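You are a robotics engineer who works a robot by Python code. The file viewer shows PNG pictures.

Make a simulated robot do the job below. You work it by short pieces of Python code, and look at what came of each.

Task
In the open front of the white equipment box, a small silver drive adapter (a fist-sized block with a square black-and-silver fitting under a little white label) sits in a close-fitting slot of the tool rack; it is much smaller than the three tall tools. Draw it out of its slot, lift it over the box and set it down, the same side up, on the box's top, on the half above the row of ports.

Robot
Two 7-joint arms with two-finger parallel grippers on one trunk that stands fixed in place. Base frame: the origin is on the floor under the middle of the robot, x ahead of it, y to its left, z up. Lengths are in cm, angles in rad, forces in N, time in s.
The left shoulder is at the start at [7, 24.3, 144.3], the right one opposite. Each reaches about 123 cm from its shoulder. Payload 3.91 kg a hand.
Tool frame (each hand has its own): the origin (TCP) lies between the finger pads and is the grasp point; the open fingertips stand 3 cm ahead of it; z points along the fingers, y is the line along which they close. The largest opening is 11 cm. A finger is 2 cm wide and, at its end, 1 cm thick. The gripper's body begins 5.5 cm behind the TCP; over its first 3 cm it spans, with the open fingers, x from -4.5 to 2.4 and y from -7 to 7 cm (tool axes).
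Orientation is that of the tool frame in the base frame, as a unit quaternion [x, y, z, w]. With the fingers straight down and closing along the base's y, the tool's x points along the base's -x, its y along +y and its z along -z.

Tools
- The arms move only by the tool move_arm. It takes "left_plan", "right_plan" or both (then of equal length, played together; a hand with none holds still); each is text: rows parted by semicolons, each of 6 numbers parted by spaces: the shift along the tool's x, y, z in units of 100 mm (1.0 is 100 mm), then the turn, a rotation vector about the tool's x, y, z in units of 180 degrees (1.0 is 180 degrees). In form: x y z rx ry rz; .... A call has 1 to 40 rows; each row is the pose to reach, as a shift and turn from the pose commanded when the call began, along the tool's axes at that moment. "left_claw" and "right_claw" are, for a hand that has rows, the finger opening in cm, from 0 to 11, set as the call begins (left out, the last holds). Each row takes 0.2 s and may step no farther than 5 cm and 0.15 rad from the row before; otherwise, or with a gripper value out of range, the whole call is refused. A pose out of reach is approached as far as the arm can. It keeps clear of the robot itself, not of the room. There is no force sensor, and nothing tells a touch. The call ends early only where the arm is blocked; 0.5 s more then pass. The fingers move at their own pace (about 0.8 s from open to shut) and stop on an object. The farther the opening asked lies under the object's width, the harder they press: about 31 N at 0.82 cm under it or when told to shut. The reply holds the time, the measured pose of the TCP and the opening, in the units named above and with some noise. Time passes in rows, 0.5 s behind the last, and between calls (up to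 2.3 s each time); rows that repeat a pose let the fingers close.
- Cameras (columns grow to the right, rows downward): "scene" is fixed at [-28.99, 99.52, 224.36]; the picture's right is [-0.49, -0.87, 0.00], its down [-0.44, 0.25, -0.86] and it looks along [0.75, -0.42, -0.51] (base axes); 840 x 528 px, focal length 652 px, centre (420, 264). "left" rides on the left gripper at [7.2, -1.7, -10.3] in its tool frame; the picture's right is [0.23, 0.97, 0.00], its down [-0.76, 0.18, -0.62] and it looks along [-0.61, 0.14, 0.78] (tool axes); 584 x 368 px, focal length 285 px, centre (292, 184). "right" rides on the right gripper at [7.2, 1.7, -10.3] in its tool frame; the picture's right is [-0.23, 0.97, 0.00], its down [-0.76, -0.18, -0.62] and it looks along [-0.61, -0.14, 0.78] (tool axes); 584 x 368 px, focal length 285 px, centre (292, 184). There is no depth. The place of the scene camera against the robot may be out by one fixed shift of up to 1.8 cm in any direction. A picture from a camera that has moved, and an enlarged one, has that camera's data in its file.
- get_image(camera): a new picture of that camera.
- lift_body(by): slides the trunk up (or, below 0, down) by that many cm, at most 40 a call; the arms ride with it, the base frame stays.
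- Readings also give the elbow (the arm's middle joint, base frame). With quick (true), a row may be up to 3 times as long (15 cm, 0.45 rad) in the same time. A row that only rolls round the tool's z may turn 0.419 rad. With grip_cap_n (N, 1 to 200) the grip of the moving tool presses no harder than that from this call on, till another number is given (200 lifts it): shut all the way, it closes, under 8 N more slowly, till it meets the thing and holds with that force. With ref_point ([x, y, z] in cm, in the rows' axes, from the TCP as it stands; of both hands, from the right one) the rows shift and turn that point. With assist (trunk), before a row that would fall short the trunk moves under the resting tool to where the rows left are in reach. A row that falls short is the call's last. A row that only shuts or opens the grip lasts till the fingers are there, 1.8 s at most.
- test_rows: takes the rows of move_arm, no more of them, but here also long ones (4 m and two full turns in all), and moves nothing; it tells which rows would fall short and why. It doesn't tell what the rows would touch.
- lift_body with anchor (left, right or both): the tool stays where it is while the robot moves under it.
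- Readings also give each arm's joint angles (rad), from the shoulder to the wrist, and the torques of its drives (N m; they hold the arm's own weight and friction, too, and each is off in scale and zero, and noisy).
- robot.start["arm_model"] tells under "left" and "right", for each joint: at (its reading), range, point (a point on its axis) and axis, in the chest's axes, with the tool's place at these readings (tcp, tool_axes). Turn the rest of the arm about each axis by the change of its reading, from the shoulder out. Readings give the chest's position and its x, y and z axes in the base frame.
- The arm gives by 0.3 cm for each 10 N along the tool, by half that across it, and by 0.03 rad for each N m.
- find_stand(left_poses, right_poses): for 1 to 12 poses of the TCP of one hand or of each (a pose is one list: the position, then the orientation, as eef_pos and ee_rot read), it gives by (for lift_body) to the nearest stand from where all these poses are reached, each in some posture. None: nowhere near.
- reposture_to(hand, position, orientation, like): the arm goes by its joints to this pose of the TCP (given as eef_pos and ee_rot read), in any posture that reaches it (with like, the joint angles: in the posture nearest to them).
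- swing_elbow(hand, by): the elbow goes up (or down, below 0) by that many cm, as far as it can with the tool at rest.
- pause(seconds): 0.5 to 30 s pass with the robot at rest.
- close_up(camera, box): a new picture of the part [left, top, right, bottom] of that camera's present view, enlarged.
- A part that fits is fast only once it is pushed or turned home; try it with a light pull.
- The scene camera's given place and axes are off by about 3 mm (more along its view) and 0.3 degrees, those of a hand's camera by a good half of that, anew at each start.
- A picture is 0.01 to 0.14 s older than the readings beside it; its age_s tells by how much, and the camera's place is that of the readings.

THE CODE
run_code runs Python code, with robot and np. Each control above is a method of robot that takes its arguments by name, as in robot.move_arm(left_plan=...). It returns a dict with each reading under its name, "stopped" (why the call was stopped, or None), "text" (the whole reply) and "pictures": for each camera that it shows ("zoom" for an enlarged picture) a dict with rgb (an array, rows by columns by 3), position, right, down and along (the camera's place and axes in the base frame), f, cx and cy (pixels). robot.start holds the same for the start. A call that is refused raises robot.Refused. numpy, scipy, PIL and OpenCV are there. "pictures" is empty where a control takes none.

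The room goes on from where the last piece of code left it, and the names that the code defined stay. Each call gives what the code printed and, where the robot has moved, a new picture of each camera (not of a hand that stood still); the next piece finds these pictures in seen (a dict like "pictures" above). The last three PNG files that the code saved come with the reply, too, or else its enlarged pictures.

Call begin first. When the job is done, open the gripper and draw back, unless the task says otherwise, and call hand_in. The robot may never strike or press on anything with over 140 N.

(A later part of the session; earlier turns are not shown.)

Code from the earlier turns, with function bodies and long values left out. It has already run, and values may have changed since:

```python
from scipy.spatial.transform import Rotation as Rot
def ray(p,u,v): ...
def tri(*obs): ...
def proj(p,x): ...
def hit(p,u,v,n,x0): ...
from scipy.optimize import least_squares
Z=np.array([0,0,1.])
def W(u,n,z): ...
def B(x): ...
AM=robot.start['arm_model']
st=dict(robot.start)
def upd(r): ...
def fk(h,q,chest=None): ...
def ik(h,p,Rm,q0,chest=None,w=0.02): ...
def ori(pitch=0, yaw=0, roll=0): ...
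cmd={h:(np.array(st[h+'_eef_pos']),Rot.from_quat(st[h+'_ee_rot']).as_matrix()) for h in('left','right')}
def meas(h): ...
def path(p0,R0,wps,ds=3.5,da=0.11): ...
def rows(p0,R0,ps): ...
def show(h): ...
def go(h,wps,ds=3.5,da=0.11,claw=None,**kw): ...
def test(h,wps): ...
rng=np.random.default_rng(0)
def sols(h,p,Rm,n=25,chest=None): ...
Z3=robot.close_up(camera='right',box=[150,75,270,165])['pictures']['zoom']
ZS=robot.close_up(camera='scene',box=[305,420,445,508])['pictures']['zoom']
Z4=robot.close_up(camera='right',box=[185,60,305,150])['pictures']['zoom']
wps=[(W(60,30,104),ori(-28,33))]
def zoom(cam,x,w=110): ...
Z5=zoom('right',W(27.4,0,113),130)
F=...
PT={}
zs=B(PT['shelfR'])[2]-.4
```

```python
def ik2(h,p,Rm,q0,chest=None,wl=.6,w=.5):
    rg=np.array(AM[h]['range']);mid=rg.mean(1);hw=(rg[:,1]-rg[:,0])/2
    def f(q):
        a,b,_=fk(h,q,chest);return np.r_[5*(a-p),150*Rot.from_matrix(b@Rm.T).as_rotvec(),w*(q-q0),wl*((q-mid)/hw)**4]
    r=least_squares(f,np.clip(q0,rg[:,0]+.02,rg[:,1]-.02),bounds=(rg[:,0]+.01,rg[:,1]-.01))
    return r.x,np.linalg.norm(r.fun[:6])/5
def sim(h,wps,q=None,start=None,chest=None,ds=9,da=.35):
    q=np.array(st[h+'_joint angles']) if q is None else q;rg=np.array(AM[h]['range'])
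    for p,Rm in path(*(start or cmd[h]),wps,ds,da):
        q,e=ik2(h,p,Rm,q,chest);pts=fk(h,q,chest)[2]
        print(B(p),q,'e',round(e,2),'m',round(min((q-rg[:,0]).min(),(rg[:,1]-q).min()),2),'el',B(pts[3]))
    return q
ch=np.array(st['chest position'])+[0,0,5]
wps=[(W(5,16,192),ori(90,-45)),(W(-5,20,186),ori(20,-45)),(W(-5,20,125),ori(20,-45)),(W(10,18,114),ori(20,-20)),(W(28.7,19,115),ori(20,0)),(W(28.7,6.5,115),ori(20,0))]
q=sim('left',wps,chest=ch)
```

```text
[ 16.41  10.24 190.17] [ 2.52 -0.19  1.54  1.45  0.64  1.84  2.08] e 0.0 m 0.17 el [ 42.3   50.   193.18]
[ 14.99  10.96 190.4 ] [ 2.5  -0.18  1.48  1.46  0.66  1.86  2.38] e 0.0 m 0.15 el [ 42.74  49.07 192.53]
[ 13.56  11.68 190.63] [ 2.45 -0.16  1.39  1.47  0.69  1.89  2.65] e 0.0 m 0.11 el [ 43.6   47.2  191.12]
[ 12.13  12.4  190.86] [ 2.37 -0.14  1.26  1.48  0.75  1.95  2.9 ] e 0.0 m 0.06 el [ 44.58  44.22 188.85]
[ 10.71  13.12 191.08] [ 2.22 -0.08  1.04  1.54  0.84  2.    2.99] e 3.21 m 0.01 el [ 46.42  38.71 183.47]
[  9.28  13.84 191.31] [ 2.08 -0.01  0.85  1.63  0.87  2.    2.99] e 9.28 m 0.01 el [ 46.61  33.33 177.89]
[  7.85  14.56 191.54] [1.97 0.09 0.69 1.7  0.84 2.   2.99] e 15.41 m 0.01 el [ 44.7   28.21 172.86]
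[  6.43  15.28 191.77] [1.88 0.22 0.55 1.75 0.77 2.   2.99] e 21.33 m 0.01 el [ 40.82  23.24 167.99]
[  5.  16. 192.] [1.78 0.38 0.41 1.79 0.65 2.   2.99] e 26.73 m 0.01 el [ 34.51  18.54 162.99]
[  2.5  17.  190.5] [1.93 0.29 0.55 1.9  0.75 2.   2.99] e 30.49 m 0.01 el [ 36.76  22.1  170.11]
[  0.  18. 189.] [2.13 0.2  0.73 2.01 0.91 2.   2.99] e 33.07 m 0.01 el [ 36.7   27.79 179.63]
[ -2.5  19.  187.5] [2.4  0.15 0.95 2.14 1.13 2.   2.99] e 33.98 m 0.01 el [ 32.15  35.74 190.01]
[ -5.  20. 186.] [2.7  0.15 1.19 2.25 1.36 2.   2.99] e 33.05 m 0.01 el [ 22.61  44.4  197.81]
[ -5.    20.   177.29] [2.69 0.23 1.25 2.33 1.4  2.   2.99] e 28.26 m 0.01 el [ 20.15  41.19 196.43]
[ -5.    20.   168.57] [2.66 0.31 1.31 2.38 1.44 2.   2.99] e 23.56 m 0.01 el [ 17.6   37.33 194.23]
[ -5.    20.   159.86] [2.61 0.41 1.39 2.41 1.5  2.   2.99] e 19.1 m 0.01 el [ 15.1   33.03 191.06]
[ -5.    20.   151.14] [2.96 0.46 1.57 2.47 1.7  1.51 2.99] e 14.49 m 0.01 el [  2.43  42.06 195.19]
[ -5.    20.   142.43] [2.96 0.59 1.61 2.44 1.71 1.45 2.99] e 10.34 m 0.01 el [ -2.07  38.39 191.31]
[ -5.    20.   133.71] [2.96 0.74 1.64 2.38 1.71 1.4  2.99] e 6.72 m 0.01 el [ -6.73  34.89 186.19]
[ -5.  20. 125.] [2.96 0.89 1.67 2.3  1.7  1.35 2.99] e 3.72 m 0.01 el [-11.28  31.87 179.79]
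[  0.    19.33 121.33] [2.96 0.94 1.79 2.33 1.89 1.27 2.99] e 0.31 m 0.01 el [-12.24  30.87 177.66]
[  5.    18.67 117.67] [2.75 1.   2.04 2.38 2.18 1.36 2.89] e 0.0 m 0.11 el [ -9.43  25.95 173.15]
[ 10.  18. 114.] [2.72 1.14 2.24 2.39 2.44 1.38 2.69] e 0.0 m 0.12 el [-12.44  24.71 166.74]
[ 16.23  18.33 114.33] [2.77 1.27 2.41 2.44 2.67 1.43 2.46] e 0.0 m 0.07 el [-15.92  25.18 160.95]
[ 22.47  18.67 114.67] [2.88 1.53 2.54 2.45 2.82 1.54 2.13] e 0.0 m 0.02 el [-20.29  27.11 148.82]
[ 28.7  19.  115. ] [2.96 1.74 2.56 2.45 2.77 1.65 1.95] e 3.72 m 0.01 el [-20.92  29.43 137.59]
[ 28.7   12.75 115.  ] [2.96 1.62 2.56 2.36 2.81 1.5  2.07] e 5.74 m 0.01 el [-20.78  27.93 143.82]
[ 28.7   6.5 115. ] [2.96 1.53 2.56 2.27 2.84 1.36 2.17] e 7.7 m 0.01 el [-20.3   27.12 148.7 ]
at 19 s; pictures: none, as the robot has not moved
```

```python
wps=[(W(12,14,192),ori(90,45)),(W(5,16,192),ori(90,-45)),(W(-5,20,186),ori(20,-45)),(W(-5,20,125),ori(20,-45)),(W(10,18,114),ori(20,-20)),(W(28.7,19,115),ori(20,0)),(W(28.7,6.5,115),ori(20,0))]
q=sim('left',wps,chest=ch)
print('reverse from grasp')
for q0 in ([-0.32,0.93,0,2.16,-0.68,-1.25,-1.63],[-0.32,0.93,0,2.16,2.46,1.25,1.5]):
    print(q0)
    back=[(W(28.7,19,115),ori(20,0)),(W(10,18,114),ori(20,-20)),(W(-5,20,125),ori(20,-45)),(W(-5,20,186),ori(20,-45)),(W(20,-8,180),ori(20,-30))]
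    q=sim('left',back,np.array(q0),(W(28.7,6.5,115),ori(20,0)),chest=ch,ds=12)
```

```text
[ 16.67  10.42 190.35] [ 2.6  -0.19  1.65  1.45  0.57  1.79  1.49] e 0.0 m 0.21 el [ 40.13  52.34 195.26]
[ 15.5   11.31 190.76] [ 2.64 -0.19  1.67  1.46  0.53  1.78  1.18] e 0.0 m 0.22 el [ 38.91  53.45 196.23]
[ 14.34  12.21 191.18] [ 2.66 -0.19  1.67  1.47  0.51  1.78  0.86] e 0.0 m 0.22 el [ 38.26  54.08 196.72]
[ 13.17  13.1  191.59] [ 2.67 -0.19  1.66  1.47  0.5   1.78  0.52] e 0.0 m 0.22 el [ 37.93  54.43 196.98]
[ 12.  14. 192.] [ 2.67 -0.19  1.63  1.48  0.49  1.79  0.18] e 0.0 m 0.22 el [ 37.75  54.62 197.12]
[ 10.6  14.4 192. ] [ 2.67 -0.18  1.61  1.49  0.49  1.79 -0.16] e 0.0 m 0.22 el [ 37.49  54.28 197.14]
[  9.2  14.8 192. ] [ 2.66 -0.17  1.58  1.49  0.49  1.79 -0.5 ] e 0.0 m 0.22 el [ 37.25  53.88 197.13]
[  7.8  15.2 192. ] [ 2.66 -0.16  1.56  1.5   0.49  1.79 -0.85] e 0.0 m 0.22 el [ 36.99  53.43 197.12]
[  6.4  15.6 192. ] [ 2.66 -0.15  1.53  1.5   0.49  1.79 -1.19] e 0.0 m 0.22 el [ 36.68  52.97 197.12]
[  5.  16. 192.] [ 2.65 -0.14  1.51  1.5   0.49  1.79 -1.53] e 0.0 m 0.22 el [ 36.3   52.53 197.15]
[  2.5  17.  190.5] [ 2.68 -0.13  1.42  1.61  0.75  1.74 -1.62] e 0.0 m 0.26 el [ 35.2   53.3  197.84]
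[  0.  18. 189.] [ 2.7  -0.12  1.35  1.73  1.01  1.74 -1.72] e 0.0 m 0.26 el [ 33.41  53.65 198.61]
[ -2.5  19.  187.5] [ 2.74 -0.08  1.31  1.84  1.24  1.76 -1.82] e 0.0 m 0.22 el [ 30.62  53.94 199.6 ]
[ -5.  20. 186.] [ 2.8  -0.04  1.31  1.94  1.46  1.81 -1.92] e 0.0 m 0.16 el [ 26.73  54.35 200.69]
[ -5.    20.   177.29] [ 2.77  0.01  1.33  2.07  1.48  1.79 -2.1 ] e 0.0 m 0.2 el [ 26.04  51.08 199.88]
[ -5.    20.   168.57] [ 2.74  0.09  1.38  2.18  1.5   1.76 -2.27] e 0.0 m 0.23 el [ 23.95  47.2  198.84]
[ -5.    20.   159.86] [ 2.71  0.2   1.43  2.26  1.53  1.74 -2.46] e 0.0 m 0.25 el [ 20.66  42.47 197.08]
[ -5.    20.   151.14] [ 2.68  0.33  1.51  2.31  1.58  1.72 -2.64] e 0.0 m 0.21 el [ 16.39  37.1  194.11]
[ -5.    20.   142.43] [ 2.64  0.48  1.6   2.32  1.64  1.7  -2.8 ] e 0.0 m 0.19 el [ 11.56  31.58 189.6 ]
[ -5.    20.   133.71] [ 2.57  0.64  1.7   2.3   1.7   1.69 -2.95] e 0.0 m 0.05 el [  6.68  26.58 183.56]
[ -5.  20. 125.] [ 2.1   0.71  1.93  2.25  1.9   1.98 -2.99] e 0.0 m 0.01 el [ 13.01  16.66 167.74]
[  0.    19.33 121.33] [ 2.08  0.69  2.09  2.33  2.13  1.89 -2.99] e 0.0 m 0.01 el [ 14.98  16.4  167.23]
[  5.    18.67 117.67] [ 2.04  0.66  2.28  2.38  2.39  1.84 -2.99] e 0.0 m 0.01 el [ 17.61  15.9  165.65]
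[ 10.  18. 114.] [ 1.93  0.57  2.49  2.39  2.71  1.82 -2.92] e 0.0 m 0.08 el [ 23.84  15.51 162.18]
[ 16.23  18.33 114.33] [ 2.    0.49  2.56  2.44  2.85  1.73 -2.9 ] e 2.62 m 0.01 el [ 27.47  17.25 165.79]
[ 22.47  18.67 114.67] [ 2.08  0.43  2.56  2.47  2.85  1.62 -2.85] e 8.16 m 0.01 el [ 29.63  19.41 170.03]
[ 28.7  19.  115. ] [ 2.1   0.29  2.56  2.48  2.85  1.5  -2.7 ] e 13.7 m 0.01 el [ 35.95  22.87 172.46]
[ 28.7   12.75 115.  ] [ 2.11  0.28  2.56  2.36  2.85  1.37 -2.66] e 12.85 m 0.01 el [ 35.91  23.26 173.22]
[ 28.7   6.5 115. ] [ 2.12  0.28  2.56  2.24  2.85  1.24 -2.63] e 12.04 m 0.01 el [ 35.85  23.27 173.28]
reverse from grasp
[-0.32, 0.93, 0, 2.16, -0.68, -1.25, -1.63]
[ 28.7   12.75 115.  ] [-0.34  0.89 -0.01  2.33 -0.36 -1.44 -1.79] e 0.0 m 0.18 el [-19.42  43.28 115.98]
[ 28.7  19.  115. ] [-0.39  0.81 -0.04  2.43 -0.46 -1.49 -1.83] e 0.0 m 0.08 el [-19.55  47.49 113.41]
[ 19.35  18.5  114.5 ] [-0.78  0.73  0.36  2.45 -0.33 -1.05 -1.91] e 0.0 m 0.06 el [-28.12  59.16 118.64]
[ 10.  18. 114.] [-0.99  0.58  0.65  2.39 -0.06 -0.6  -2.15] e 0.0 m 0.12 el [-31.4   70.21 122.77]
[  2.5  19.  119.5] [-1.14  0.49  0.95  2.36  0.88 -0.35 -2.99] e 0.11 m 0.01 el [-33.22  76.66 128.04]
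[ -5.  20. 125.] [-1.14  0.47  1.09  2.39  0.97 -0.45 -2.99] e 9.75 m 0.01 el [-33.15  77.52 128.27]
[ -5.    20.   135.17] [-1.14  0.51  1.35  2.45  1.22 -0.66 -2.99] e 9.28 m 0.01 el [-34.04  75.65 129.59]
[ -5.    20.   145.33] [-1.14  0.58  1.62  2.44  1.46 -0.83 -2.99] e 8.12 m 0.01 el [-35.19  72.02 131.47]
[ -5.   20.  155.5] [-0.22  0.82  1.61  2.33  1.57 -1.77 -2.99] e 5.73 m 0.01 el [-19.31  43.42 115.76]
[ -5.    20.   165.67] [ 0.06  1.    1.51  2.23  1.57 -1.95 -2.99] e 2.41 m 0.01 el [-16.44  32.74 123.05]
[ -5.    20.   175.83] [ 0.13  1.18  1.46  2.09  1.58 -1.95 -2.99] e 0.07 m 0.01 el [-18.71  29.3  132.4 ]
[ -5.  20. 186.] [-0.03  1.38  1.58  1.94  1.63 -1.89 -2.95] e 0.0 m 0.05 el [-22.39  29.65 142.74]
[  1.25  13.   184.5 ] [-0.18  1.38  1.51  1.96  1.52 -1.7  -2.93] e 0.0 m 0.07 el [-22.9   30.19 142.63]
[  7.5   6.  183. ] [-0.27  1.41  1.41  1.94  1.41 -1.52 -2.88] e 0.0 m 0.13 el [-22.86  29.88 144.42]
[ 13.75  -1.   181.5 ] [-0.33  1.48  1.27  1.88  1.3  -1.36 -2.79] e 0.0 m 0.21 el [-22.04  28.77 147.82]
[ 20.  -8. 180.] [-0.37  1.59  1.12  1.79  1.21 -1.2  -2.68] e 0.0 m 0.32 el [-20.2   27.18 152.74]
[-0.32, 0.93, 0, 2.16, 2.46, 1.25, 1.5]
[ 28.7   12.75 115.  ] [-0.33  0.76  0.05  2.33  2.76  1.39  1.22] e 0.0 m 0.11 el [-17.23  47.64 111.18]
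[ 28.7  19.  115. ] [-0.39  0.61  0.06  2.43  2.65  1.39  1.11] e 0.0 m 0.08 el [-15.6   55.02 106.9 ]
[ 19.35  18.5  114.5 ] [-0.77  0.72  0.36  2.45  2.81  1.05  1.23] e 0.0 m 0.05 el [-28.    59.34 118.43]
[ 10.  18. 114.] [-1.14  0.73  0.65  2.39  2.85  0.63  1.34] e 0.0 m 0.01 el [-34.89  64.87 130.29]
[  2.5  19.  119.5] [-1.14  0.53  0.79  2.32  2.85  0.19  1.23] e 6.4 m 0.01 el [-33.53  74.82 128.06]
[ -5.  20. 125.] [-1.12  0.41  1.2   2.25  1.85 -0.64  2.37] e 0.0 m 0.04 el [-31.8   80.41 126.78]
[ -5.    20.   135.17] [-0.84  0.41  1.42  2.31  1.7  -1.01  2.65] e 0.0 m 0.2 el [-26.97  75.09 116.85]
[ -5.    20.   145.33] [-0.72  0.54  1.59  2.32  1.69 -1.23  2.85] e 0.0 m 0.16 el [-26.99  66.35 116.03]
[ -5.   20.  155.5] [-0.84  0.7   1.77  2.29  1.77 -1.24  2.99] e 0.0 m 0.01 el [-31.65  61.72 123.74]
[ -5.    20.   165.67] [-1.14  0.79  2.02  2.2   1.95 -1.13  2.99] e 1.28 m 0.01 el [-36.42  62.29 135.8 ]
[ -5.    20.   175.83] [-1.14  0.95  2.18  2.06  1.99 -1.28  2.99] e 4.05 m 0.01 el [-35.79  54.44 139.12]
[ -5.  20. 186.] [-1.14  1.16  2.36  1.9   1.93 -1.47  2.99] e 6.76 m 0.01 el [-33.09  44.85 143.64]
[  1.25  13.   184.5 ] [-1.14  1.24  2.23  1.88  1.82 -1.36  2.99] e 8.15 m 0.01 el [-31.26  41.   145.1 ]
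[  7.5   6.  183. ] [-1.14  1.33  2.11  1.83  1.72 -1.27  2.99] e 9.67 m 0.01 el [-28.62  36.58 146.99]
[ 13.75  -1.   181.5 ] [-1.14  1.45  2.01  1.73  1.63 -1.18  2.99] e 11.15 m 0.01 el [-25.07  31.95 149.26]
[ 20.  -8. 180.] [-0.84  1.57  1.6   1.6   1.56 -1.11  2.99] e 12.44 m 0.01 el [-20.51  27.39 151.86]
at 19 s; pictures: none, as the robot has not moved
```

```python
import time
def best(h,poses,chest,n=14):
    rg=np.array(AM[h]['range']);out=[]
    for i in range(n):
        q=rng.uniform(rg[:,0],rg[:,1])
        q,e=ik2(h,*poses[0],q,chest,wl=1,w=0.01)
        if e>.1: continue
        qs=[q];es=[e]
        for p in poses[1:]:
            q,e=ik2(h,*p,q,chest);qs.append(q);es.append(e)
        m=min(min((q-rg[:,0]).min(),(rg[:,1]-q).min()) for q in qs)
        if max(es)<.1 and not any(np.abs(qs[0]-o[1][0]).max()<.15 for o in out): out.append((m,qs))
    for m,qs in sorted(out,key=lambda t:-t[0])[:3]:
        print('  m',round(m,2),qs[0],B(fk(h,qs[0],chest)[2][3]),'->',qs[-1],B(fk(h,qs[-1],chest)[2][3]))
    return out
t0=time.time()
for zc in (70,85,149):
    print('left',zc);best('left',[(W(28.7,20,115),ori(15,-4)),(W(28.7,6.5,114),ori(15,-4))],np.array([1,.3,zc]))
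for zc in (90,115,140):
    print('right',zc);best('right',[(W(28.7,20,115),ori(15,-4)),(W(28.7,6.5,114),ori(15,-4))],np.array([1,.3,zc]))
print(time.time()-t0)
```

```text
left 70
  m 0.36 [ 0.31  2.2   0.5   2.08  1.28 -1.54 -1.88] [-19.43  42.56 102.76] -> [ 0.18  2.14  0.45  1.92  1.14 -1.39 -1.96] [-17.4   37.56 100.6 ]
  m 0.36 [ 0.32  2.21  0.5   2.08 -1.86  1.53  1.26] [-19.46  42.83 102.94] -> [ 0.19  2.15  0.44  1.92 -2.    1.38  1.18] [-17.42  37.92 100.93]
  m 0.16 [ 1.74 -0.24  0.44  2.08  2.04  1.83 -0.81] [60.33 39.1  82.2 ] -> [ 1.7  -0.15  0.58  1.92  2.2   1.67 -0.73] [57.66 34.64 80.25]
left 85
  m 0.16 [ 0.42  2.15  0.24  2.35 -2.01  1.49  1.49] [-22.17  42.37 114.37] -> [ 0.3   2.08  0.16  2.16 -2.17  1.33  1.41] [-20.47  37.63 111.96]
  m 0.16 [ 0.41  2.14  0.25  2.35  1.13 -1.49 -1.65] [-22.17  42.04 114.08] -> [ 0.29  2.07  0.17  2.16  0.97 -1.35 -1.75] [-20.51  37.11 111.31]
  m 0.16 [ 1.47 -0.24  0.45  2.35  2.16  1.85 -0.83] [61.4  38.29 83.15] -> [ 1.44 -0.16  0.61  2.16  2.36  1.68 -0.74] [58.49 34.4  80.86]
left 149
  m 0.07 [-0.45  0.66  0.04  2.44 -0.57 -1.3  -1.95] [-18.55  54.95 109.13] -> [-0.32  0.77  0.09  2.21 -0.41 -1.18 -1.92] [-16.88  46.82 111.18]
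  m 0.07 [-0.44  0.49  0.11  2.44  2.57  1.2   1.03] [-14.36  61.18 104.52] -> [-0.29  0.61  0.17  2.21  2.73  1.11  1.05] [-12.67  51.75 105.78]
  m 0.01 [-1.14  2.18  0.11  2.44 -0.03 -1.86 -0.49] [  5.94  15.19 158.8 ] -> [-1.01  2.11  0.06  2.21 -0.05 -1.55 -0.57] [  1.27  16.72 160.85]
right 90
  m 0.08 [ 2.31 -0.16 -1.52  1.71 -2.21  1.09  1.63] [ 68.88  65.71 125.85] -> [ 2.23 -0.32 -1.59  1.37 -2.22  0.94  1.48] [ 63.58  59.36 120.91]
  m 0.08 [ 2.25 -0.17 -1.47  1.71  0.89 -1.14 -1.56] [ 70.2   64.06 123.34] -> [ 2.17 -0.32 -1.53  1.37  0.88 -0.98 -1.7 ] [ 64.72  58.18 118.66]
right 115
  m 0.06 [ 1.78 -0.24 -1.59  1.87  0.41 -1.35 -1.49] [ 74.4   54.58 125.72] -> [ 1.71 -0.34 -1.6   1.52  0.39 -1.14 -1.61] [ 69.5   51.72 122.07]
  m 0.04 [ 2.02 -0.26 -1.73  1.87 -2.62  1.24  1.88] [ 70.8   56.71 136.8 ] -> [ 1.91 -0.36 -1.75  1.52 -2.64  1.05  1.74] [ 67.01  52.91 131.08]
right 140
  m 0.07 [ 0.97 -0.19 -1.57  1.8  -0.21 -1.3  -1.9 ] [ 70.72  61.51 110.32] -> [ 1.04 -0.33 -1.55  1.44 -0.16 -1.08 -1.86] [ 65.85  56.6  114.75]
  m 0.02 [ 0.52 -0.26 -1.28  1.8   2.75  1.15  0.76] [56.69 71.08 95.95] -> [ 0.69 -0.38 -1.26  1.44  2.81  0.99  0.88] [ 56.16  62.64 103.16]
28.611804962158203
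at 19 s; pictures: none, as the robot has not moved
```

```python
wps=[(W(72,36,120),ori(-10,35)),(W(74,36,160),ori(0,35)),(W(72,34,196),ori(0,35))]
test('right',wps)
r=go('right',wps)
```

```text
every row is in reach
right B [ 72.34  34.18 196.06] cmd [ 72.  34. 196.] rot err [0.08 0.17 0.07] w 11.01 q [1.642, 0.178, -0.461, 1.552, -1.559, 1.115, 0.042] tq [54.75, 0.46, 7.09, 2.21, 0.18, -0.67, -0.4] elbowB [ 93.25  69.9  151.57] t 25.8
at 26 s; pictures: scene, right
```

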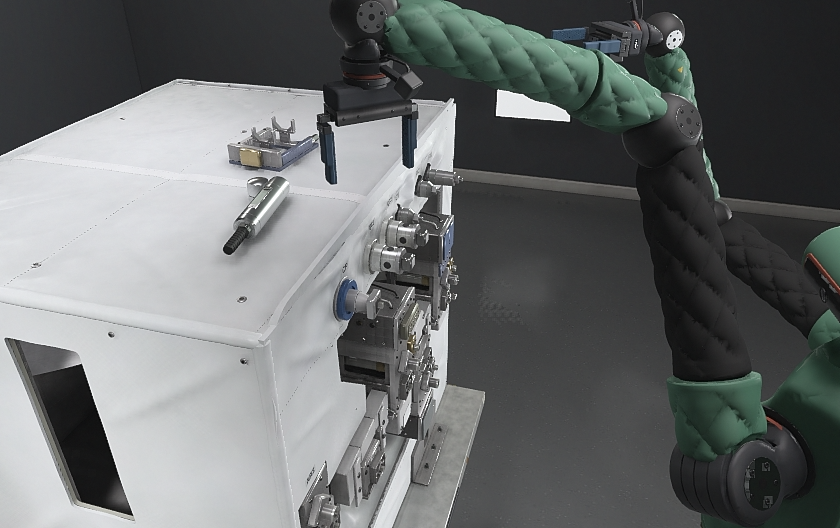

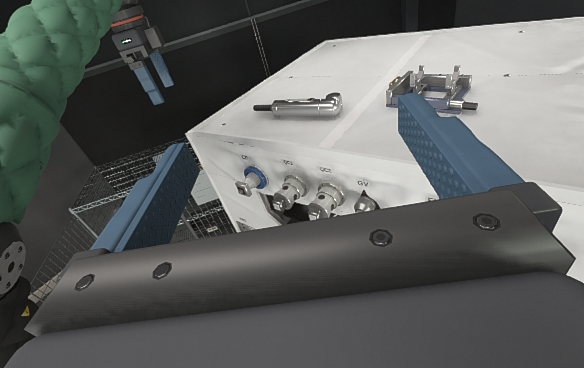

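```python
V6=seen['right']
wps=[(W(12,16,198),ori(90,45)),(W(5,22,200),ori(90,-45))]
test('left',wps)
r=go('left',wps)
```

```text
left hand would fall short: row 12 (row 12: joint 6, 7 at its end (1 is at the shoulder); short by 0.4 cm and 1.78 rad; another posture of the arm reaches the last pose; with assist the robot looks for a place from which the rows are in reach)
left B [  4.84  22.2  200.39] cmd [  5.  22. 200.] rot err [-0.34 -0.    0.11] w 10.98 q [2.873, -0.141, 1.606, 1.272, 0.307, 1.986, -1.41] tq [15.87, -10.97, -5.49, -13.83, 0.16, 0.01, 0.14] elbowB [ 28.84  60.25 196.26] t 33.1
at 33 s; pictures: scene, right, left
```

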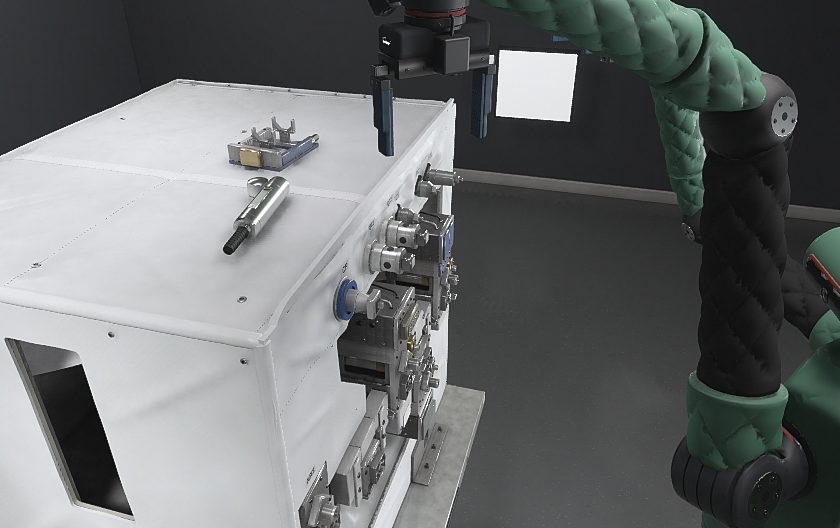

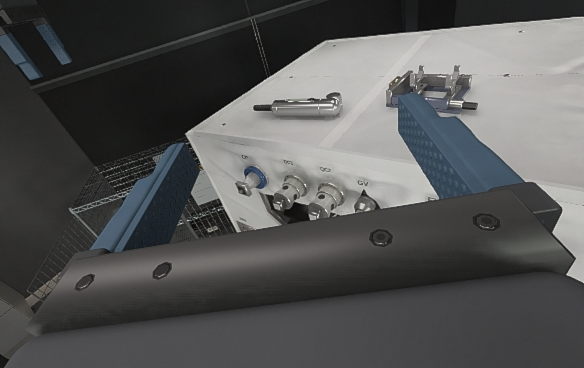

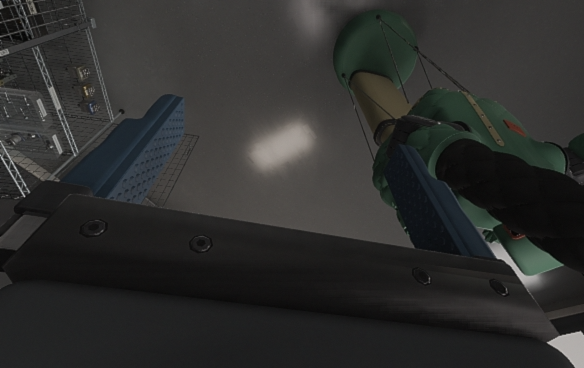

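```python
tp=(W(18,24,202),ori(15,-4))
qa=np.array(st['left_joint angles'])
for like in ([0.32,2.21,0.5,2.08,-1.86,1.53,1.26],[0.31,2.2,0.5,2.08,1.28,-1.54,-1.88]):
    qb,e=ik2('left',*tp,np.array(like));print(qb,e)
    for s in np.linspace(0,1,9):
        p,Rm,pts=fk('left',qa+(qb-qa)*s);print('  tcp',B(p),'wr',B(pts[5]),'el',B(pts[3]))
    print('then')
    sim('left',[(W(28.7,20,189),ori(15,-4)),(W(28.7,6.5,188),ori(15,-4))],qb,tp)
    sim('left',[(W(28.7,20,189),ori(15,-4)),(W(32,-4,185),ori(15,-10)),(W(32,-4,174),ori(15,-10))],qb,tp)
```

```text
[ 0.48  2.23  0.53  1.88 -1.73  1.59  0.97] 0.0003054558783955682
  tcp [  4.11  23.62 200.77] wr [  4.01  23.67 219.76] el [ 29.04  60.2  196.41]
  tcp [ -9.91  14.56 181.78] wr [ -7.56   4.52 197.73] el [ 27.42  39.28 189.1 ]
  tcp [-23.65  18.48 169.7 ] wr [-22.6    1.05 177.16] el [ 22.03  23.67 175.48]
  tcp [-32.74  28.66 168.99] wr [-37.29  10.4  166.45] el [ 12.08  15.96 160.28]
  tcp [-33.97  37.64 177.55] wr [-46.05  25.83 168.88] el [ -1.21  16.39 148.73]
  tcp [-27.12  40.99 189.47] wr [-44.34  39.91 181.52] el [-14.86  23.03 144.73]
  tcp [-14.48  38.31 199.13] wr [-30.93  47.55 197.01] el [-25.05  32.57 149.6 ]
  tcp [  1.17  31.77 203.57] wr [ -8.68  47.58 207.24] el [-28.3   41.52 161.58]
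  tcp [ 18.  24. 202.] wr [ 16.72  42.3  206.92] el [-22.72  47.44 176.51]
then
[ 23.35  22.   195.5 ] [ 0.42  2.21  0.5   2.   -1.79  1.55  1.12] e 0.0 m 0.35 el [-21.62  45.5  176.54]
[ 28.7  20.  189. ] [ 0.33  2.21  0.48  2.09 -1.86  1.52  1.27] e 0.0 m 0.36 el [-19.52  43.12 177.19]
[ 28.7   13.25 188.5 ] [ 0.27  2.17  0.45  2.01 -1.94  1.45  1.23] e 0.0 m 0.4 el [-18.66  40.43 175.97]
[ 28.7   6.5 188. ] [ 0.2   2.14  0.43  1.92 -2.    1.38  1.18] e 0.0 m 0.42 el [-17.45  37.97 175.05]
[ 23.35  22.   195.5 ] [ 0.42  2.21  0.5   2.   -1.79  1.55  1.12] e 0.0 m 0.35 el [-21.62  45.5  176.54]
[ 28.7  20.  189. ] [ 0.33  2.21  0.48  2.09 -1.86  1.52  1.27] e 0.0 m 0.36 el [-19.52  43.12 177.19]
[ 29.8   12.   187.67] [ 0.24  2.16  0.45  2.01 -1.95  1.42  1.22] e 0.0 m 0.41 el [-18.27  39.42 175.5 ]
[ 30.9    4.   186.33] [ 0.14  2.12  0.45  1.9  -2.02  1.3   1.17] e 0.0 m 0.45 el [-16.58  36.17 174.18]
[ 32.  -4. 185.] [ 0.02  2.1   0.46  1.77 -2.05  1.17  1.12] e 0.0 m 0.46 el [-14.34  33.31 173.37]
[ 32.   -4.  179.5] [ 0.03  2.04  0.42  1.86 -2.14  1.18  1.18] e 0.0 m 0.52 el [-15.7   32.2  170.44]
[ 32.  -4. 174.] [ 0.04  1.99  0.35  1.94 -2.22  1.18  1.25] e 0.0 m 0.57 el [-16.82  31.37 167.77]
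[ 0.48  2.22  0.54  1.88  1.41 -1.59 -2.18] 0.00035929674689262733
  tcp [  4.11  23.62 200.77] wr [  4.01  23.67 219.76] el [ 29.04  60.2  196.41]
  tcp [-11.27   4.62 179.1 ] wr [ -7.5    4.49 197.72] el [ 27.45  39.28 189.09]
  tcp [-32.73   2.94 161.24] wr [-22.5    0.97 177.13] el [ 22.09  23.67 175.47]
  tcp [-53.53  15.69 158.32] wr [-37.2   10.29 166.38] el [ 12.17  15.94 160.25]
  tcp [-62.89  33.02 173.48] wr [-46.01  25.7  168.77] el [ -1.11  16.36 148.69]
  tcp [-53.54  43.39 197.63] wr [-44.35  39.79 181.4 ] el [-14.77  22.97 144.68]
  tcp [-28.76  41.54 214.82] wr [-30.99  47.47 196.92] el [-24.97  32.47 149.53]
  tcp [ -1.09  32.02 215.02] wr [ -8.74  47.54 207.2 ] el [-28.25  41.37 161.51]
  tcp [ 18.  24. 202.] wr [ 16.72  42.3  206.92] el [-22.68  47.24 176.42]
then
[ 23.35  22.   195.5 ] [ 0.42  2.21  0.5   2.    1.35 -1.56 -2.03] e 0.0 m 0.36 el [-21.59  45.31 176.43]
[ 28.7  20.  189. ] [ 0.33  2.2   0.49  2.09  1.28 -1.53 -1.88] e 0.0 m 0.36 el [-19.5   42.89 177.04]
[ 28.7   13.25 188.5 ] [ 0.26  2.16  0.46  2.01  1.2  -1.46 -1.92] e 0.0 m 0.4 el [-18.63  40.12 175.73]
[ 28.7   6.5 188. ] [ 0.19  2.13  0.45  1.92  1.14 -1.39 -1.96] e 0.0 m 0.43 el [-17.43  37.58 174.69]
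[ 23.35  22.   195.5 ] [ 0.42  2.21  0.5   2.    1.35 -1.56 -2.03] e 0.0 m 0.36 el [-21.59  45.31 176.43]
[ 28.7  20.  189. ] [ 0.33  2.2   0.49  2.09  1.28 -1.53 -1.88] e 0.0 m 0.36 el [-19.5   42.89 177.04]
[ 29.8   12.   187.67] [ 0.24  2.15  0.46  2.01  1.19 -1.42 -1.92] e 0.0 m 0.42 el [-18.25  39.11 175.25]
[ 30.9    4.   186.33] [ 0.13  2.11  0.46  1.9   1.12 -1.31 -1.98] e 0.0 m 0.45 el [-16.56  35.8  173.8 ]
[ 32.  -4. 185.] [ 0.01  2.09  0.48  1.78  1.08 -1.18 -2.03] e 0.0 m 0.47 el [-14.34  32.92 172.91]
[ 32.   -4.  179.5] [ 0.01  2.03  0.45  1.86  0.99 -1.19 -1.97] e 0.0 m 0.54 el [-15.69  31.66 169.69]
[ 32.  -4. 174.] [ 0.02  1.97  0.4   1.94  0.91 -1.2  -1.91] e 0.0 m 0.57 el [-16.81  30.63 166.6 ]
at 33 s; pictures: none, as the robot has not moved
```

```python
wps=[(W(0,28,205),ori(40,-35)),(W(-6,38,220),ori(-25,-25))]
qa=sim('left',wps)
test('left',wps)
tp=(W(-4,40,220),ori(-10,-15))
qb,e=ik2('left',*tp,np.array([0.48,2.23,0.53,1.88,-1.73,1.59,0.97]));print(qb,e)
for s in np.linspace(0,1,9):
    p,Rm,pts=fk('left',qa+(qb-qa)*s);print('  tcp',B(p),'wr',B(pts[5]),'el',B(pts[3]))
q=sim('left',[(W(18,24,202),ori(15,-4)),(W(28.7,20,189),ori(15,-4))],qb,tp)
```

```text
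[  3.33  24.   201.67] [ 2.84 -0.16  1.44  1.32  0.62  1.95 -1.4 ] e 0.0 m 0.06 el [ 30.42  60.04 196.03]
[  1.67  26.   203.33] [ 2.84 -0.18  1.31  1.4   0.89  1.91 -1.38] e 0.0 m 0.09 el [ 30.72  61.32 196.11]
[ -0.  28. 205.] [ 2.84 -0.19  1.2   1.49  1.15  1.89 -1.36] e 0.0 m 0.12 el [ 31.19  62.2  196.08]
[ -1.5   30.5  208.75] [ 2.84 -0.2   1.09  1.53  1.42  1.87 -1.34] e 0.0 m 0.13 el [ 31.51  62.7  196.03]
[ -3.   33.  212.5] [ 2.82 -0.2   1.    1.59  1.7   1.85 -1.3 ] e 0.0 m 0.15 el [ 32.03  62.32 195.83]
[ -4.5   35.5  216.25] [ 2.79 -0.19  0.91  1.64  1.99  1.81 -1.24] e 0.0 m 0.18 el [ 32.72  60.99 195.46]
[ -6.  38. 220.] [ 2.74 -0.17  0.83  1.68  2.28  1.75 -1.17] e 0.0 m 0.22 el [ 33.48  58.94 194.89]
every row is in reach
[ 0.73  2.19  0.72  1.62 -1.72  1.44  0.5 ] 0.00027969872112431433
  tcp [ -6.  38. 220.] wr [-13.28  53.6  211.98] el [ 33.48  58.94 194.89]
  tcp [-15.33  18.15 197.31] wr [-16.85  35.8  204.15] el [ 30.51  39.49 188.33]
  tcp [-26.93  18.78 176.49] wr [-22.83  25.63 193.72] el [ 24.11  24.63 176.33]
  tcp [-34.86  32.21 168.74] wr [-30.39  23.58 185.05] el [ 13.84  16.64 162.63]
  tcp [-34.92  45.76 174.7 ] wr [-37.37  28.24 181.62] el [  0.67  16.1  151.42]
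  tcp [-28.28  50.93 187.14] wr [-40.88  36.89 184.95] el [-13.08  21.89 146.1 ]
  tcp [-19.87  47.85 199.14] wr [-38.14  46.34 194.18] el [-24.37  31.63 148.35]
  tcp [-12.71  42.35 209.39] wr [-27.46  53.89 206.22] el [-30.19  42.46 157.56]
  tcp [ -4.  40. 220.] wr [ -8.84  58.07 216.71] el [-28.48  51.87 171.07]
[  1.5  36.  215.5] [ 0.71  2.18  0.65  1.72 -1.74  1.49  0.62] e 0.0 m 0.38 el [-27.98  50.87 171.31]
[  7.  32. 211.] [ 0.67  2.19  0.58  1.8  -1.74  1.53  0.74] e 0.0 m 0.37 el [-27.02  50.25 172.43]
[ 12.5  28.  206.5] [ 0.59  2.22  0.53  1.85 -1.73  1.55  0.86] e 0.0 m 0.35 el [-25.37  49.5  174.36]
[ 18.  24. 202.] [ 0.49  2.24  0.51  1.88 -1.72  1.57  0.97] e 0.0 m 0.32 el [-22.84  48.17 176.81]
[ 23.35  22.   195.5 ] [ 0.43  2.22  0.49  2.   -1.78  1.54  1.12] e 0.0 m 0.35 el [-21.67  45.84 176.71]
[ 28.7  20.  189. ] [ 0.33  2.21  0.48  2.09 -1.86  1.52  1.27] e 0.0 m 0.35 el [-19.54  43.28 177.29]
at 33 s; pictures: scene
```

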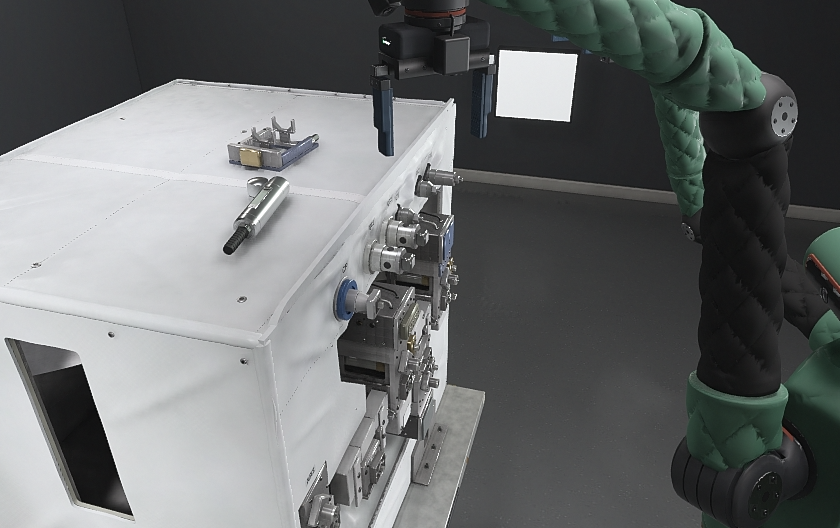

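```python
wps=[(W(0,28,205),ori(40,-35)),(W(-4,40,218),ori(-10,-25)),(W(-6,42,226),ori(-45,-20))]
qa=sim('left',wps)
def swivel(h,pose,q,angs):
    pts=fk(h,q)[2];sh,el,wr=pts[1],pts[3],pts[5];ax=(wr-sh)/np.linalg.norm(wr-sh);rg=np.array(AM[h]['range'])
    for a in angs:
        et=sh+Rot.from_rotvec(ax*a).apply(el-sh)
        def f(qq):
            p,Rm,P=fk(h,qq);return np.r_[5*(p-pose[0]),150*Rot.from_matrix(Rm@pose[1].T).as_rotvec(),.3*(P[3]-et)]
        r=least_squares(f,q,bounds=(rg[:,0],rg[:,1]));q=r.x
        print(round(a,1),q,B(fk(h,q)[2][3]),round(np.linalg.norm(r.fun),1))
swivel('left',wps[-1],qa,np.arange(0,3.8,.35))
r=go('left',wps)
```

```text
[  3.33  24.   201.67] [ 2.84 -0.16  1.44  1.32  0.62  1.95 -1.4 ] e 0.0 m 0.06 el [ 30.42  60.04 196.03]
[  1.67  26.   203.33] [ 2.84 -0.18  1.31  1.4   0.89  1.91 -1.38] e 0.0 m 0.09 el [ 30.72  61.32 196.11]
[ -0.  28. 205.] [ 2.84 -0.19  1.2   1.49  1.15  1.89 -1.36] e 0.0 m 0.12 el [ 31.19  62.2  196.08]
[ -1.33  32.   209.33] [ 2.84 -0.21  1.07  1.54  1.42  1.88 -1.32] e 0.0 m 0.13 el [ 32.    63.38 195.94]
[ -2.67  36.   213.67] [ 2.82 -0.22  0.95  1.59  1.7   1.86 -1.26] e 0.0 m 0.15 el [ 32.94  63.39 195.64]
[ -4.  40. 218.] [ 2.78 -0.21  0.83  1.64  1.99  1.82 -1.18] e 0.0 m 0.18 el [ 33.91  62.11 195.19]
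[ -5.  41. 222.] [ 2.72 -0.18  0.76  1.68  2.32  1.73 -1.13] e 0.0 m 0.22 el [ 34.82  58.78 194.38]
[ -6.  42. 226.] [ 2.67 -0.16  0.75  1.7   2.62  1.57 -1.12] e 0.0 m 0.24 el [ 35.69  56.43 193.57]
0.0 [ 2.67 -0.16  0.75  1.7   2.62  1.57 -1.12] [ 35.69  56.43 193.57] 0.0
0.4 [ 2.53  0.05  0.5   1.7   2.86  1.67 -0.87] [ 33.05  44.45 190.26] 0.0
0.7 [ 2.52  0.05  0.49  1.7   2.86  1.68 -0.86] [ 32.92  44.14 190.16] 3.7
1.0 [ 2.52  0.06  0.49  1.7   2.86  1.68 -0.86] [ 32.85  44.05 190.13] 7.4
1.4 [ 2.52  0.06  0.48  1.7   2.86  1.68 -0.86] [ 32.79  43.98 190.12] 10.9
1.8 [ 2.52  0.06  0.48  1.69  2.86  1.68 -0.85] [ 32.73  43.95 190.13] 14.0
2.1 [ 2.52  0.06  0.48  1.69  2.86  1.68 -0.85] [ 32.69  43.96 190.15] 16.7
2.4 [ 2.52  0.06  0.48  1.69  2.86  1.68 -0.86] [ 32.67  44.01 190.18] 18.9
2.8 [ 2.53  0.06  0.49  1.69  2.86  1.68 -0.86] [ 32.67  44.09 190.22] 20.5
3.2 [ 2.53  0.06  0.49  1.69  2.86  1.68 -0.86] [ 32.69  44.19 190.27] 21.5
3.5 [ 2.97 -0.36  1.16  1.69  2.35  1.34 -1.42] [ 32.43  73.38 195.66] 20.0
left B [ -6.06  42.26 226.23] cmd [ -6.  42. 226.] rot err [ 0.11 -0.07 -0.04] w 10.98 q [2.752, -0.215, 0.826, 1.689, 2.545, 1.527, -1.183] tq [8.05, -4.61, -3.71, -14.84, 0.76, -0.26, 0.14] elbowB [ 34.77  61.06 194.42] t 39.0
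at 39 s; pictures: scene, right, left
```

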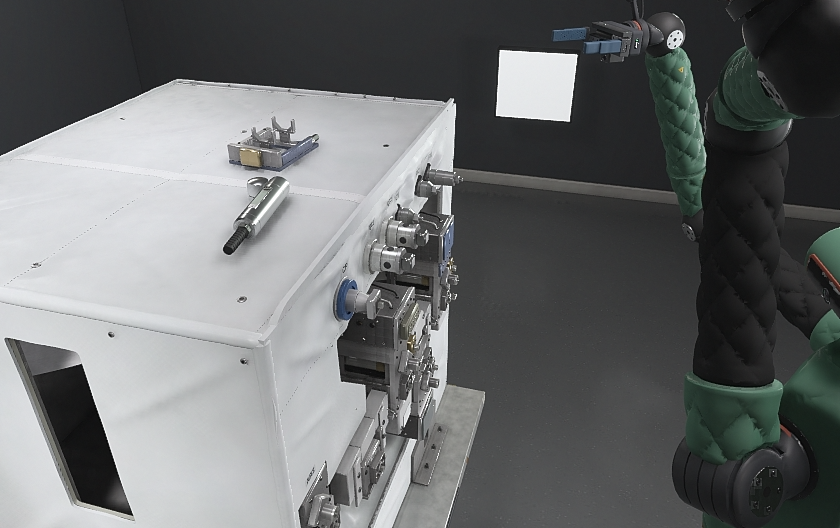

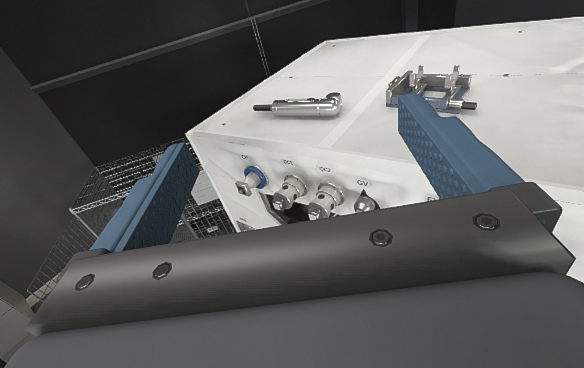

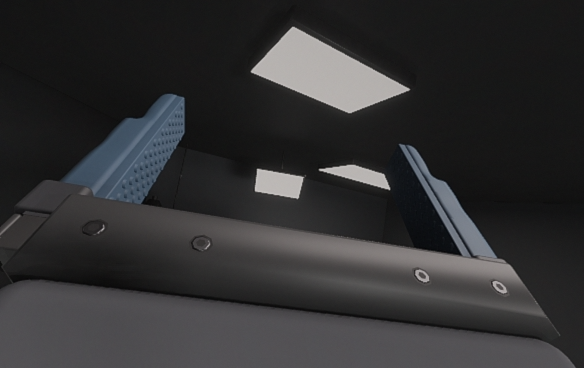

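```python
q=np.array(st['left_joint angles']);pts=fk('left',q)[2];sh,el,wr=pts[1],pts[3],pts[5];ax=(wr-sh)/np.linalg.norm(wr-sh)
stages=[np.r_[q[:4],2.2,0.4,-1.0]];qq=q[:4].copy()
angs=np.linspace(0,2.9,5)[1:]
for i,a in enumerate(angs):
    et=sh+Rot.from_rotvec(ax*a).apply(el-sh)
    def f(x):
        P=fk('left',np.r_[x,0,0,0])[2];return np.r_[P[5]-wr,P[3]-et]
    qq=least_squares(f,qq).x
    stages.append(np.r_[qq,2.2-(i+1)*3.95/4,0.4,-1+(i+1)*1.5/4])
qa=q
for qb in stages:
    print(qb)
    for s in (.5,1):
        p,Rm,P=fk('left',qa+(qb-qa)*s);print('  tcp',B(p),'wr',B(P[5]),'el',B(P[3]))
    qa=qb
```

```text
[ 2.75 -0.21  0.83  1.69  2.2   0.4  -1.  ]
  tcp [-17.58  43.18 225.18] wr [-11.24  56.27 212.97] el [ 35.12  61.33 194.75]
  tcp [-26.24  48.21 221.37] wr [-11.24  56.27 212.97] el [ 35.12  61.33 194.75]
[ 2.48  0.22  0.31  1.69  1.21  0.4  -0.62]
  tcp [-31.68  52.37 216.46] wr [-13.67  56.41 211.97] el [ 31.92  48.87 192.7 ]
  tcp [-29.64  59.79 216.09] wr [-11.24  56.26 212.97] el [ 27.87  37.58 187.91]
[ 2.44  0.74 -0.19  1.69  0.23  0.4  -0.25]
  tcp [-26.87  70.25 215.79] wr [-12.44  58.28 212.79] el [ 17.67  30.6  183.9 ]
  tcp [-17.71  73.02 219.15] wr [-11.24  56.27 212.97] el [  7.28  25.87 177.76]
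[ 2.99  1.15 -1.16  1.69 -0.76  0.4   0.12]
  tcp [ -6.07  78.57 222.87] wr [ -9.94  62.12 214.19] el [ -6.02  29.75 176.2 ]
  tcp [ -1.49  66.03 226.01] wr [-11.24  56.27 212.97] el [-16.28  32.11 169.41]
[ 4.04  0.97 -2.61  1.69 -1.75  0.4   0.5 ]
  tcp [  7.56  62.47 229.41] wr [ -5.27  60.22 215.58] el [-22.88  42.31 172.28]
  tcp [ -2.36  50.36 228.68] wr [-11.24  56.26 212.97] el [-30.97  53.14 167.06]
at 39 s; pictures: none, as the robot has not moved
```

```python
stages=[np.array(x) for x in ([2.75,-0.1,0.7,1.65,2.2,0.5,-1.0],[2.7,0.6,0.0,1.6,1.2,0.4,-0.6],[2.4,1.4,-0.6,1.5,0.2,0.4,-0.2],[1.1,1.8,0.5,1.5,-0.8,0.4,0.2],[0.73,2.19,0.72,1.62,-1.72,1.0,0.5])]
qa=q
for qb in stages:
    print(qb)
    for s in (.5,1):
        p,Rm,P=fk('left',qa+(qb-qa)*s);print('  tcp',B(p),p,'wr',B(P[5]),'el',B(P[3]))
    qa=qb
```

```text
[ 2.75 -0.1   0.7   1.65  2.2   0.5  -1.  ]
  tcp [-20.27  44.36 224.96] [ -2.2   66.17 224.96] wr [-13.7   57.48 212.91] el [ 33.09  59.24 195.17]
  tcp [-31.18  51.2  221.28] [-14.75  69.04 221.28] wr [-15.9   58.7  212.86] el [ 31.01  57.17 195.44]
[ 2.7  0.6  0.   1.6  1.2  0.4 -0.6]
  tcp [-43.64  64.39 211.98] [-32.89  68.52 211.98] wr [-24.8   64.2  209.53] el [ 18.46  44.78 193.47]
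  tcp [-42.48  75.93 210.99] [-40.23  59.55 210.99] wr [-26.63  65.58 209.45] el [  5.66  35.04 186.4 ]
[ 2.4  1.4 -0.6  1.5  0.2  0.4 -0.2]
  tcp [-33.25  66.09 218.67] [-26.75  59.98 218.67] wr [-25.05  51.07 210.44] el [ -5.84  26.16 171.48]
  tcp [-25.93  42.18 220.02] [ -4.66  71.71 220.02] wr [-26.75  32.46 203.72] el [-17.56  26.5  154.87]
[ 1.1  1.8  0.5  1.5 -0.8  0.4  0.2]
  tcp [-29.27  34.54 215.1 ] [ -1.62  79.48 215.1 ] wr [-33.35  30.48 197.  ] el [-23.58  30.91 147.9 ]
  tcp [-24.09  38.45 221.25] [ -0.73  73.05 221.25] wr [-31.43  39.12 203.74] el [-28.66  38.54 153.75]
[ 0.73  2.19  0.72  1.62 -1.72  1.    0.5 ]
  tcp [-11.25  41.84 224.17] [  5.95  61.57 224.17] wr [-22.7   49.33 210.99] el [-30.39  45.73 161.65]
  tcp [ -0.73  43.79 226.74] [ 12.02  52.75 226.74] wr [ -8.62  57.95 216.84] el [-28.3   51.87 171.21]
at 39 s; pictures: none, as the robot has not moved
```

```python
def repost(h,p,Rm,like):
    r=upd(robot.reposture_to(hand=h,position=[float(v) for v in p],orientation=[float(v) for v in Rot.from_matrix(Rm).as_quat()],like=[float(v) for v in like]))
    cmd[h]=(np.array(p,float),Rm)
    if r['stopped'] : print('STOP',r['text']);cmd[h]=meas(h)
    show(h);return r
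off=meas('left')[0]-fk('left',st['left_joint angles'])[0];print(off)
for qb in stages:
    p,Rm,P=fk('left',qb)
    r=repost('left',p+off,Rm,qb)
    if r['stopped'] or np.abs(np.array(st['left_joint angles'])-qb).max()>.6: print('differs');break
```

```text
[ 1.5   0.59 -0.27]
left B [-30.58  49.59 221.02] cmd [-30.54  49.72 221.01] rot err [ 0.   -0.25  0.24] w 10.98 q [2.716, -0.059, 0.644, 1.651, 2.185, 0.543, -0.925] tq [5.09, -9.51, -5.19, -15.46, 0.6, 0.07, 0.06] elbowB [ 30.41  54.32 194.83] t 41.2
left B [-41.98  74.47 210.73] cmd [-41.98  74.45 210.75] rot err [-0.05  0.03  0.13] w 10.98 q [2.698, 0.572, 0.024, 1.606, 1.152, 0.38, -0.574] tq [-2.23, -24.18, -11.06, -12.83, 0.28, -0.88, 0.15] elbowB [  6.55  35.2  186.81] t 44.9
Traceback (most recent call last):
  File "code24", line 10, in <module>
    r=repost('left',p+off,Rm,qb)
  File "code24", line 3, in repost
    r=upd(robot.reposture_to(hand=h,position=[float(v) for v in p],orientation=[float(v) for v in Rot.from_matrix(Rm).as_quat()],like=[float(v) for v in like]))
          ~~~~~~~~~~~~~~~~~~^^^^^^^^^^^^^^^^^^^^^^^^^^^^^^^^^^^^^^^^^^^^^^^^^^^^^^^^^^^^^^^^^^^^^^^^^^^^^^^^^^^^^^^^^^^^^^^^^^^^^^^^^^^^^^^^^^^^^^^^^^^^^^^^^^^
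Refused: it found no way there; nothing moved
at 45 s; pictures: scene, left
```

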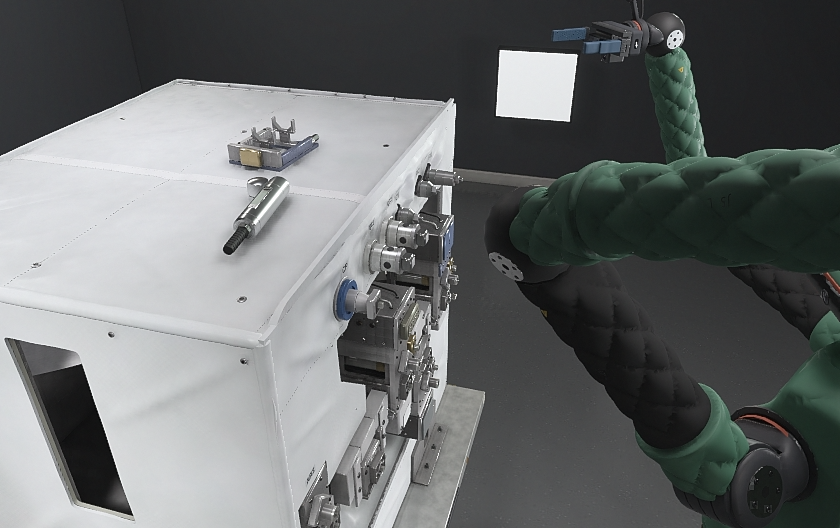

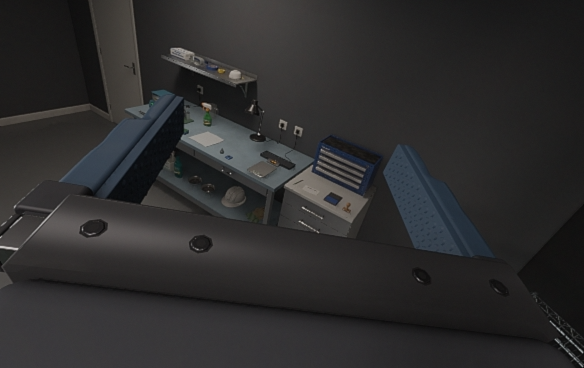

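```python
def trystage(qb):
    p,Rm,P=fk('left',qb);off=meas('left')[0]-fk('left',st['left_joint angles'])[0]
    try:
        r=repost('left',p+off,Rm,qb);return not r['stopped']
    except robot.Refused as e:
        print('refused',qb,e);return False
qa=np.array(st['left_joint angles'])
for qb in [(qa+stages[2])/2,stages[2],(stages[2]+stages[3])/2,stages[3],stages[4]]:
    if not trystage(qb):break
    if np.abs(np.array(st['left_joint angles'])-qb).max()>.7: print('differs');break
```

```text
left B [-32.94  64.8  218.65] cmd [-32.9   64.79 218.6 ] rot err [-0.06  0.4  -0.01] w 10.98 q [2.958, -0.068, 0.993, 1.548, 1.278, -1.243, -2.133] tq [-0.42, -13.72, -3.21, -15.5, -0.81, 0.1, 0.14] elbowB [ 21.71  62.11 197.95] t 48.4
differs
at 48 s; pictures: scene, left
```

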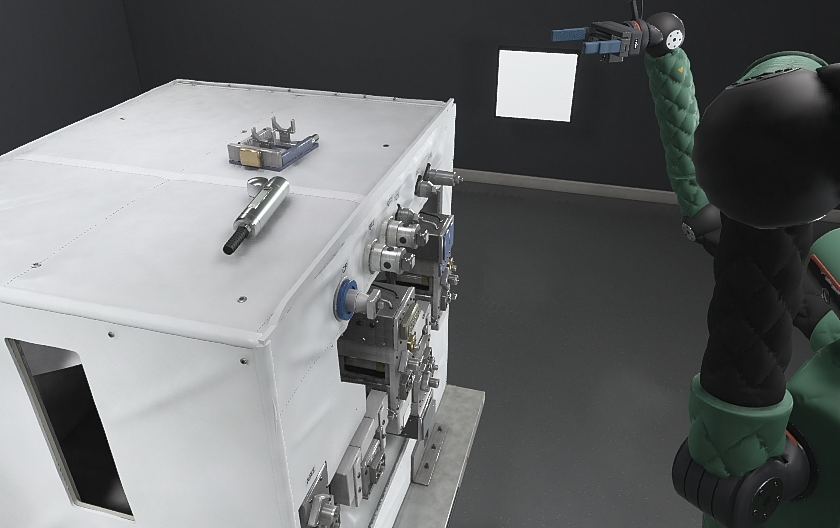

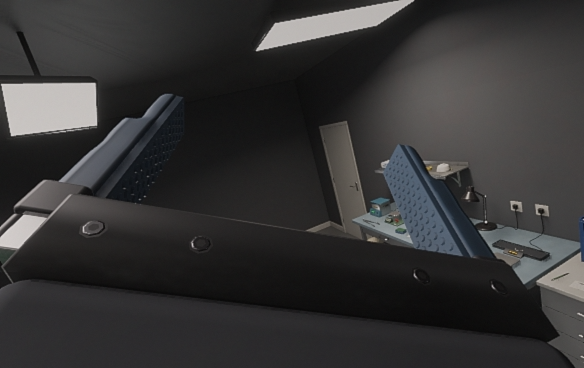

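```python
off=meas('left')[0]-fk('left',st['left_joint angles'])[0];print(off)
def pose7(p,Rm): return [float(v) for v in np.r_[p,Rot.from_matrix(Rm).as_quat()]]
for qb in ([2.55,1.0,-0.3,0.25,0.7,0.3,-0.4],[2.0,1.5,0,0.25,0.7,0.3,-0.4],[0.4,2.2,0.5,0.25,-1.7,0.3,0.5],[0.33,2.21,0.48,2.09,-1.86,1.52,1.27]):
    p,Rm,P=fk('left',np.array(qb))
    print(qb,p,robot.find_stand(left_poses=[pose7(p+off,Rm)])['text'])
    print('   ',robot.test_rows(left_plan=rows(*cmd['left'],path(*cmd['left'],[(p+off,Rm)],10,.3)))['text'])
print(robot.find_stand(left_poses=[pose7(W(28.7,20,115),ori(15,-4)),pose7(W(28.7,6.5,114),ori(15,-4))])['text'])
print(robot.find_stand(right_poses=[pose7(W(28.7,20,115),ori(15,-4)),pose7(W(28.7,6.5,114),ori(15,-4))])['text'])
```

```text
[ 1.56  0.51 -0.01]
[2.55, 1.0, -0.3, 0.25, 0.7, 0.3, -0.4] [ 26.57 123.54 212.02] by: None
    left hand would fall short: row 9 (row 9: joint 7 at its end (1 is at the shoulder); short by 1.2 cm and 0.017 rad; the last pose is in reach with the trunk moved by 5.0 cm; with assist the robot looks for a place from which the rows are in reach)
[2.0, 1.5, 0, 0.25, 0.7, 0.3, -0.4] [  2.47 144.04 165.67] by: None
    left hand would fall short: row 11 (row 11: joint 7 at its end (1 is at the shoulder); short by 0.4 cm and 0.0 rad; another posture of the arm reaches the last pose; with assist the robot looks for a place from which the rows are in reach)
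[0.4, 2.2, 0.5, 0.25, -1.7, 0.3, 0.5] [ -6.32 120.38 218.83] by: None
    left hand would fall short: row 7, 8, 9, 10 (row 7: joint 1, 5 at its end (1 is at the shoulder); short by 5.3 cm and 0.244 rad; another posture of the arm reaches the last pose; with assist the robot looks for a place from which the rows are in reach)
[0.33, 2.21, 0.48, 2.09, -1.86, 1.52, 1.27] [ 49.52  48.85 189.1 ] by: 0.0
    left hand would fall short: row 4, 5, 6, 7, 8, 9, 10 (row 4: the arm would meet the robot's body; short by 7.4 cm and 0.244 rad; another posture of the arm reaches the last pose; with assist the robot looks for a place from which the rows are in reach)
by: 0.0
by: 0.0
at 48 s; pictures: scene
```

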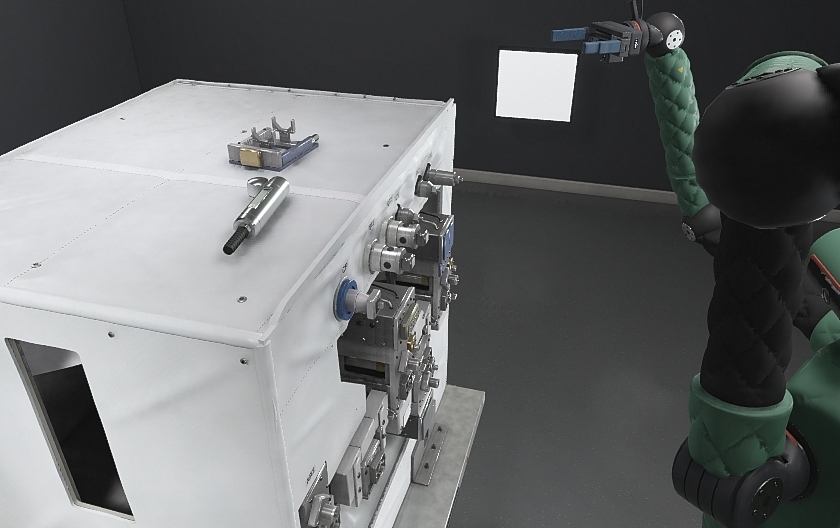

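```python
ok=trystage(np.array([0.73,2.19,0.72,1.55,-1.72,0.8,0.5]))
```

```text
left B [ -3.29  43.65 230.77] cmd [ -3.41  43.61 230.76] rot err [-0.23 -0.1  -0.03] w 10.98 q [2.831, -0.213, 0.878, 1.543, -0.616, -1.616, 2.063] tq [4.27, -5.05, -2.97, -14.06, 0.77, 0.39, 0.09] elbowB [ 32.1   63.66 195.93] t 55.2
at 55 s; pictures: scene, right, left
```

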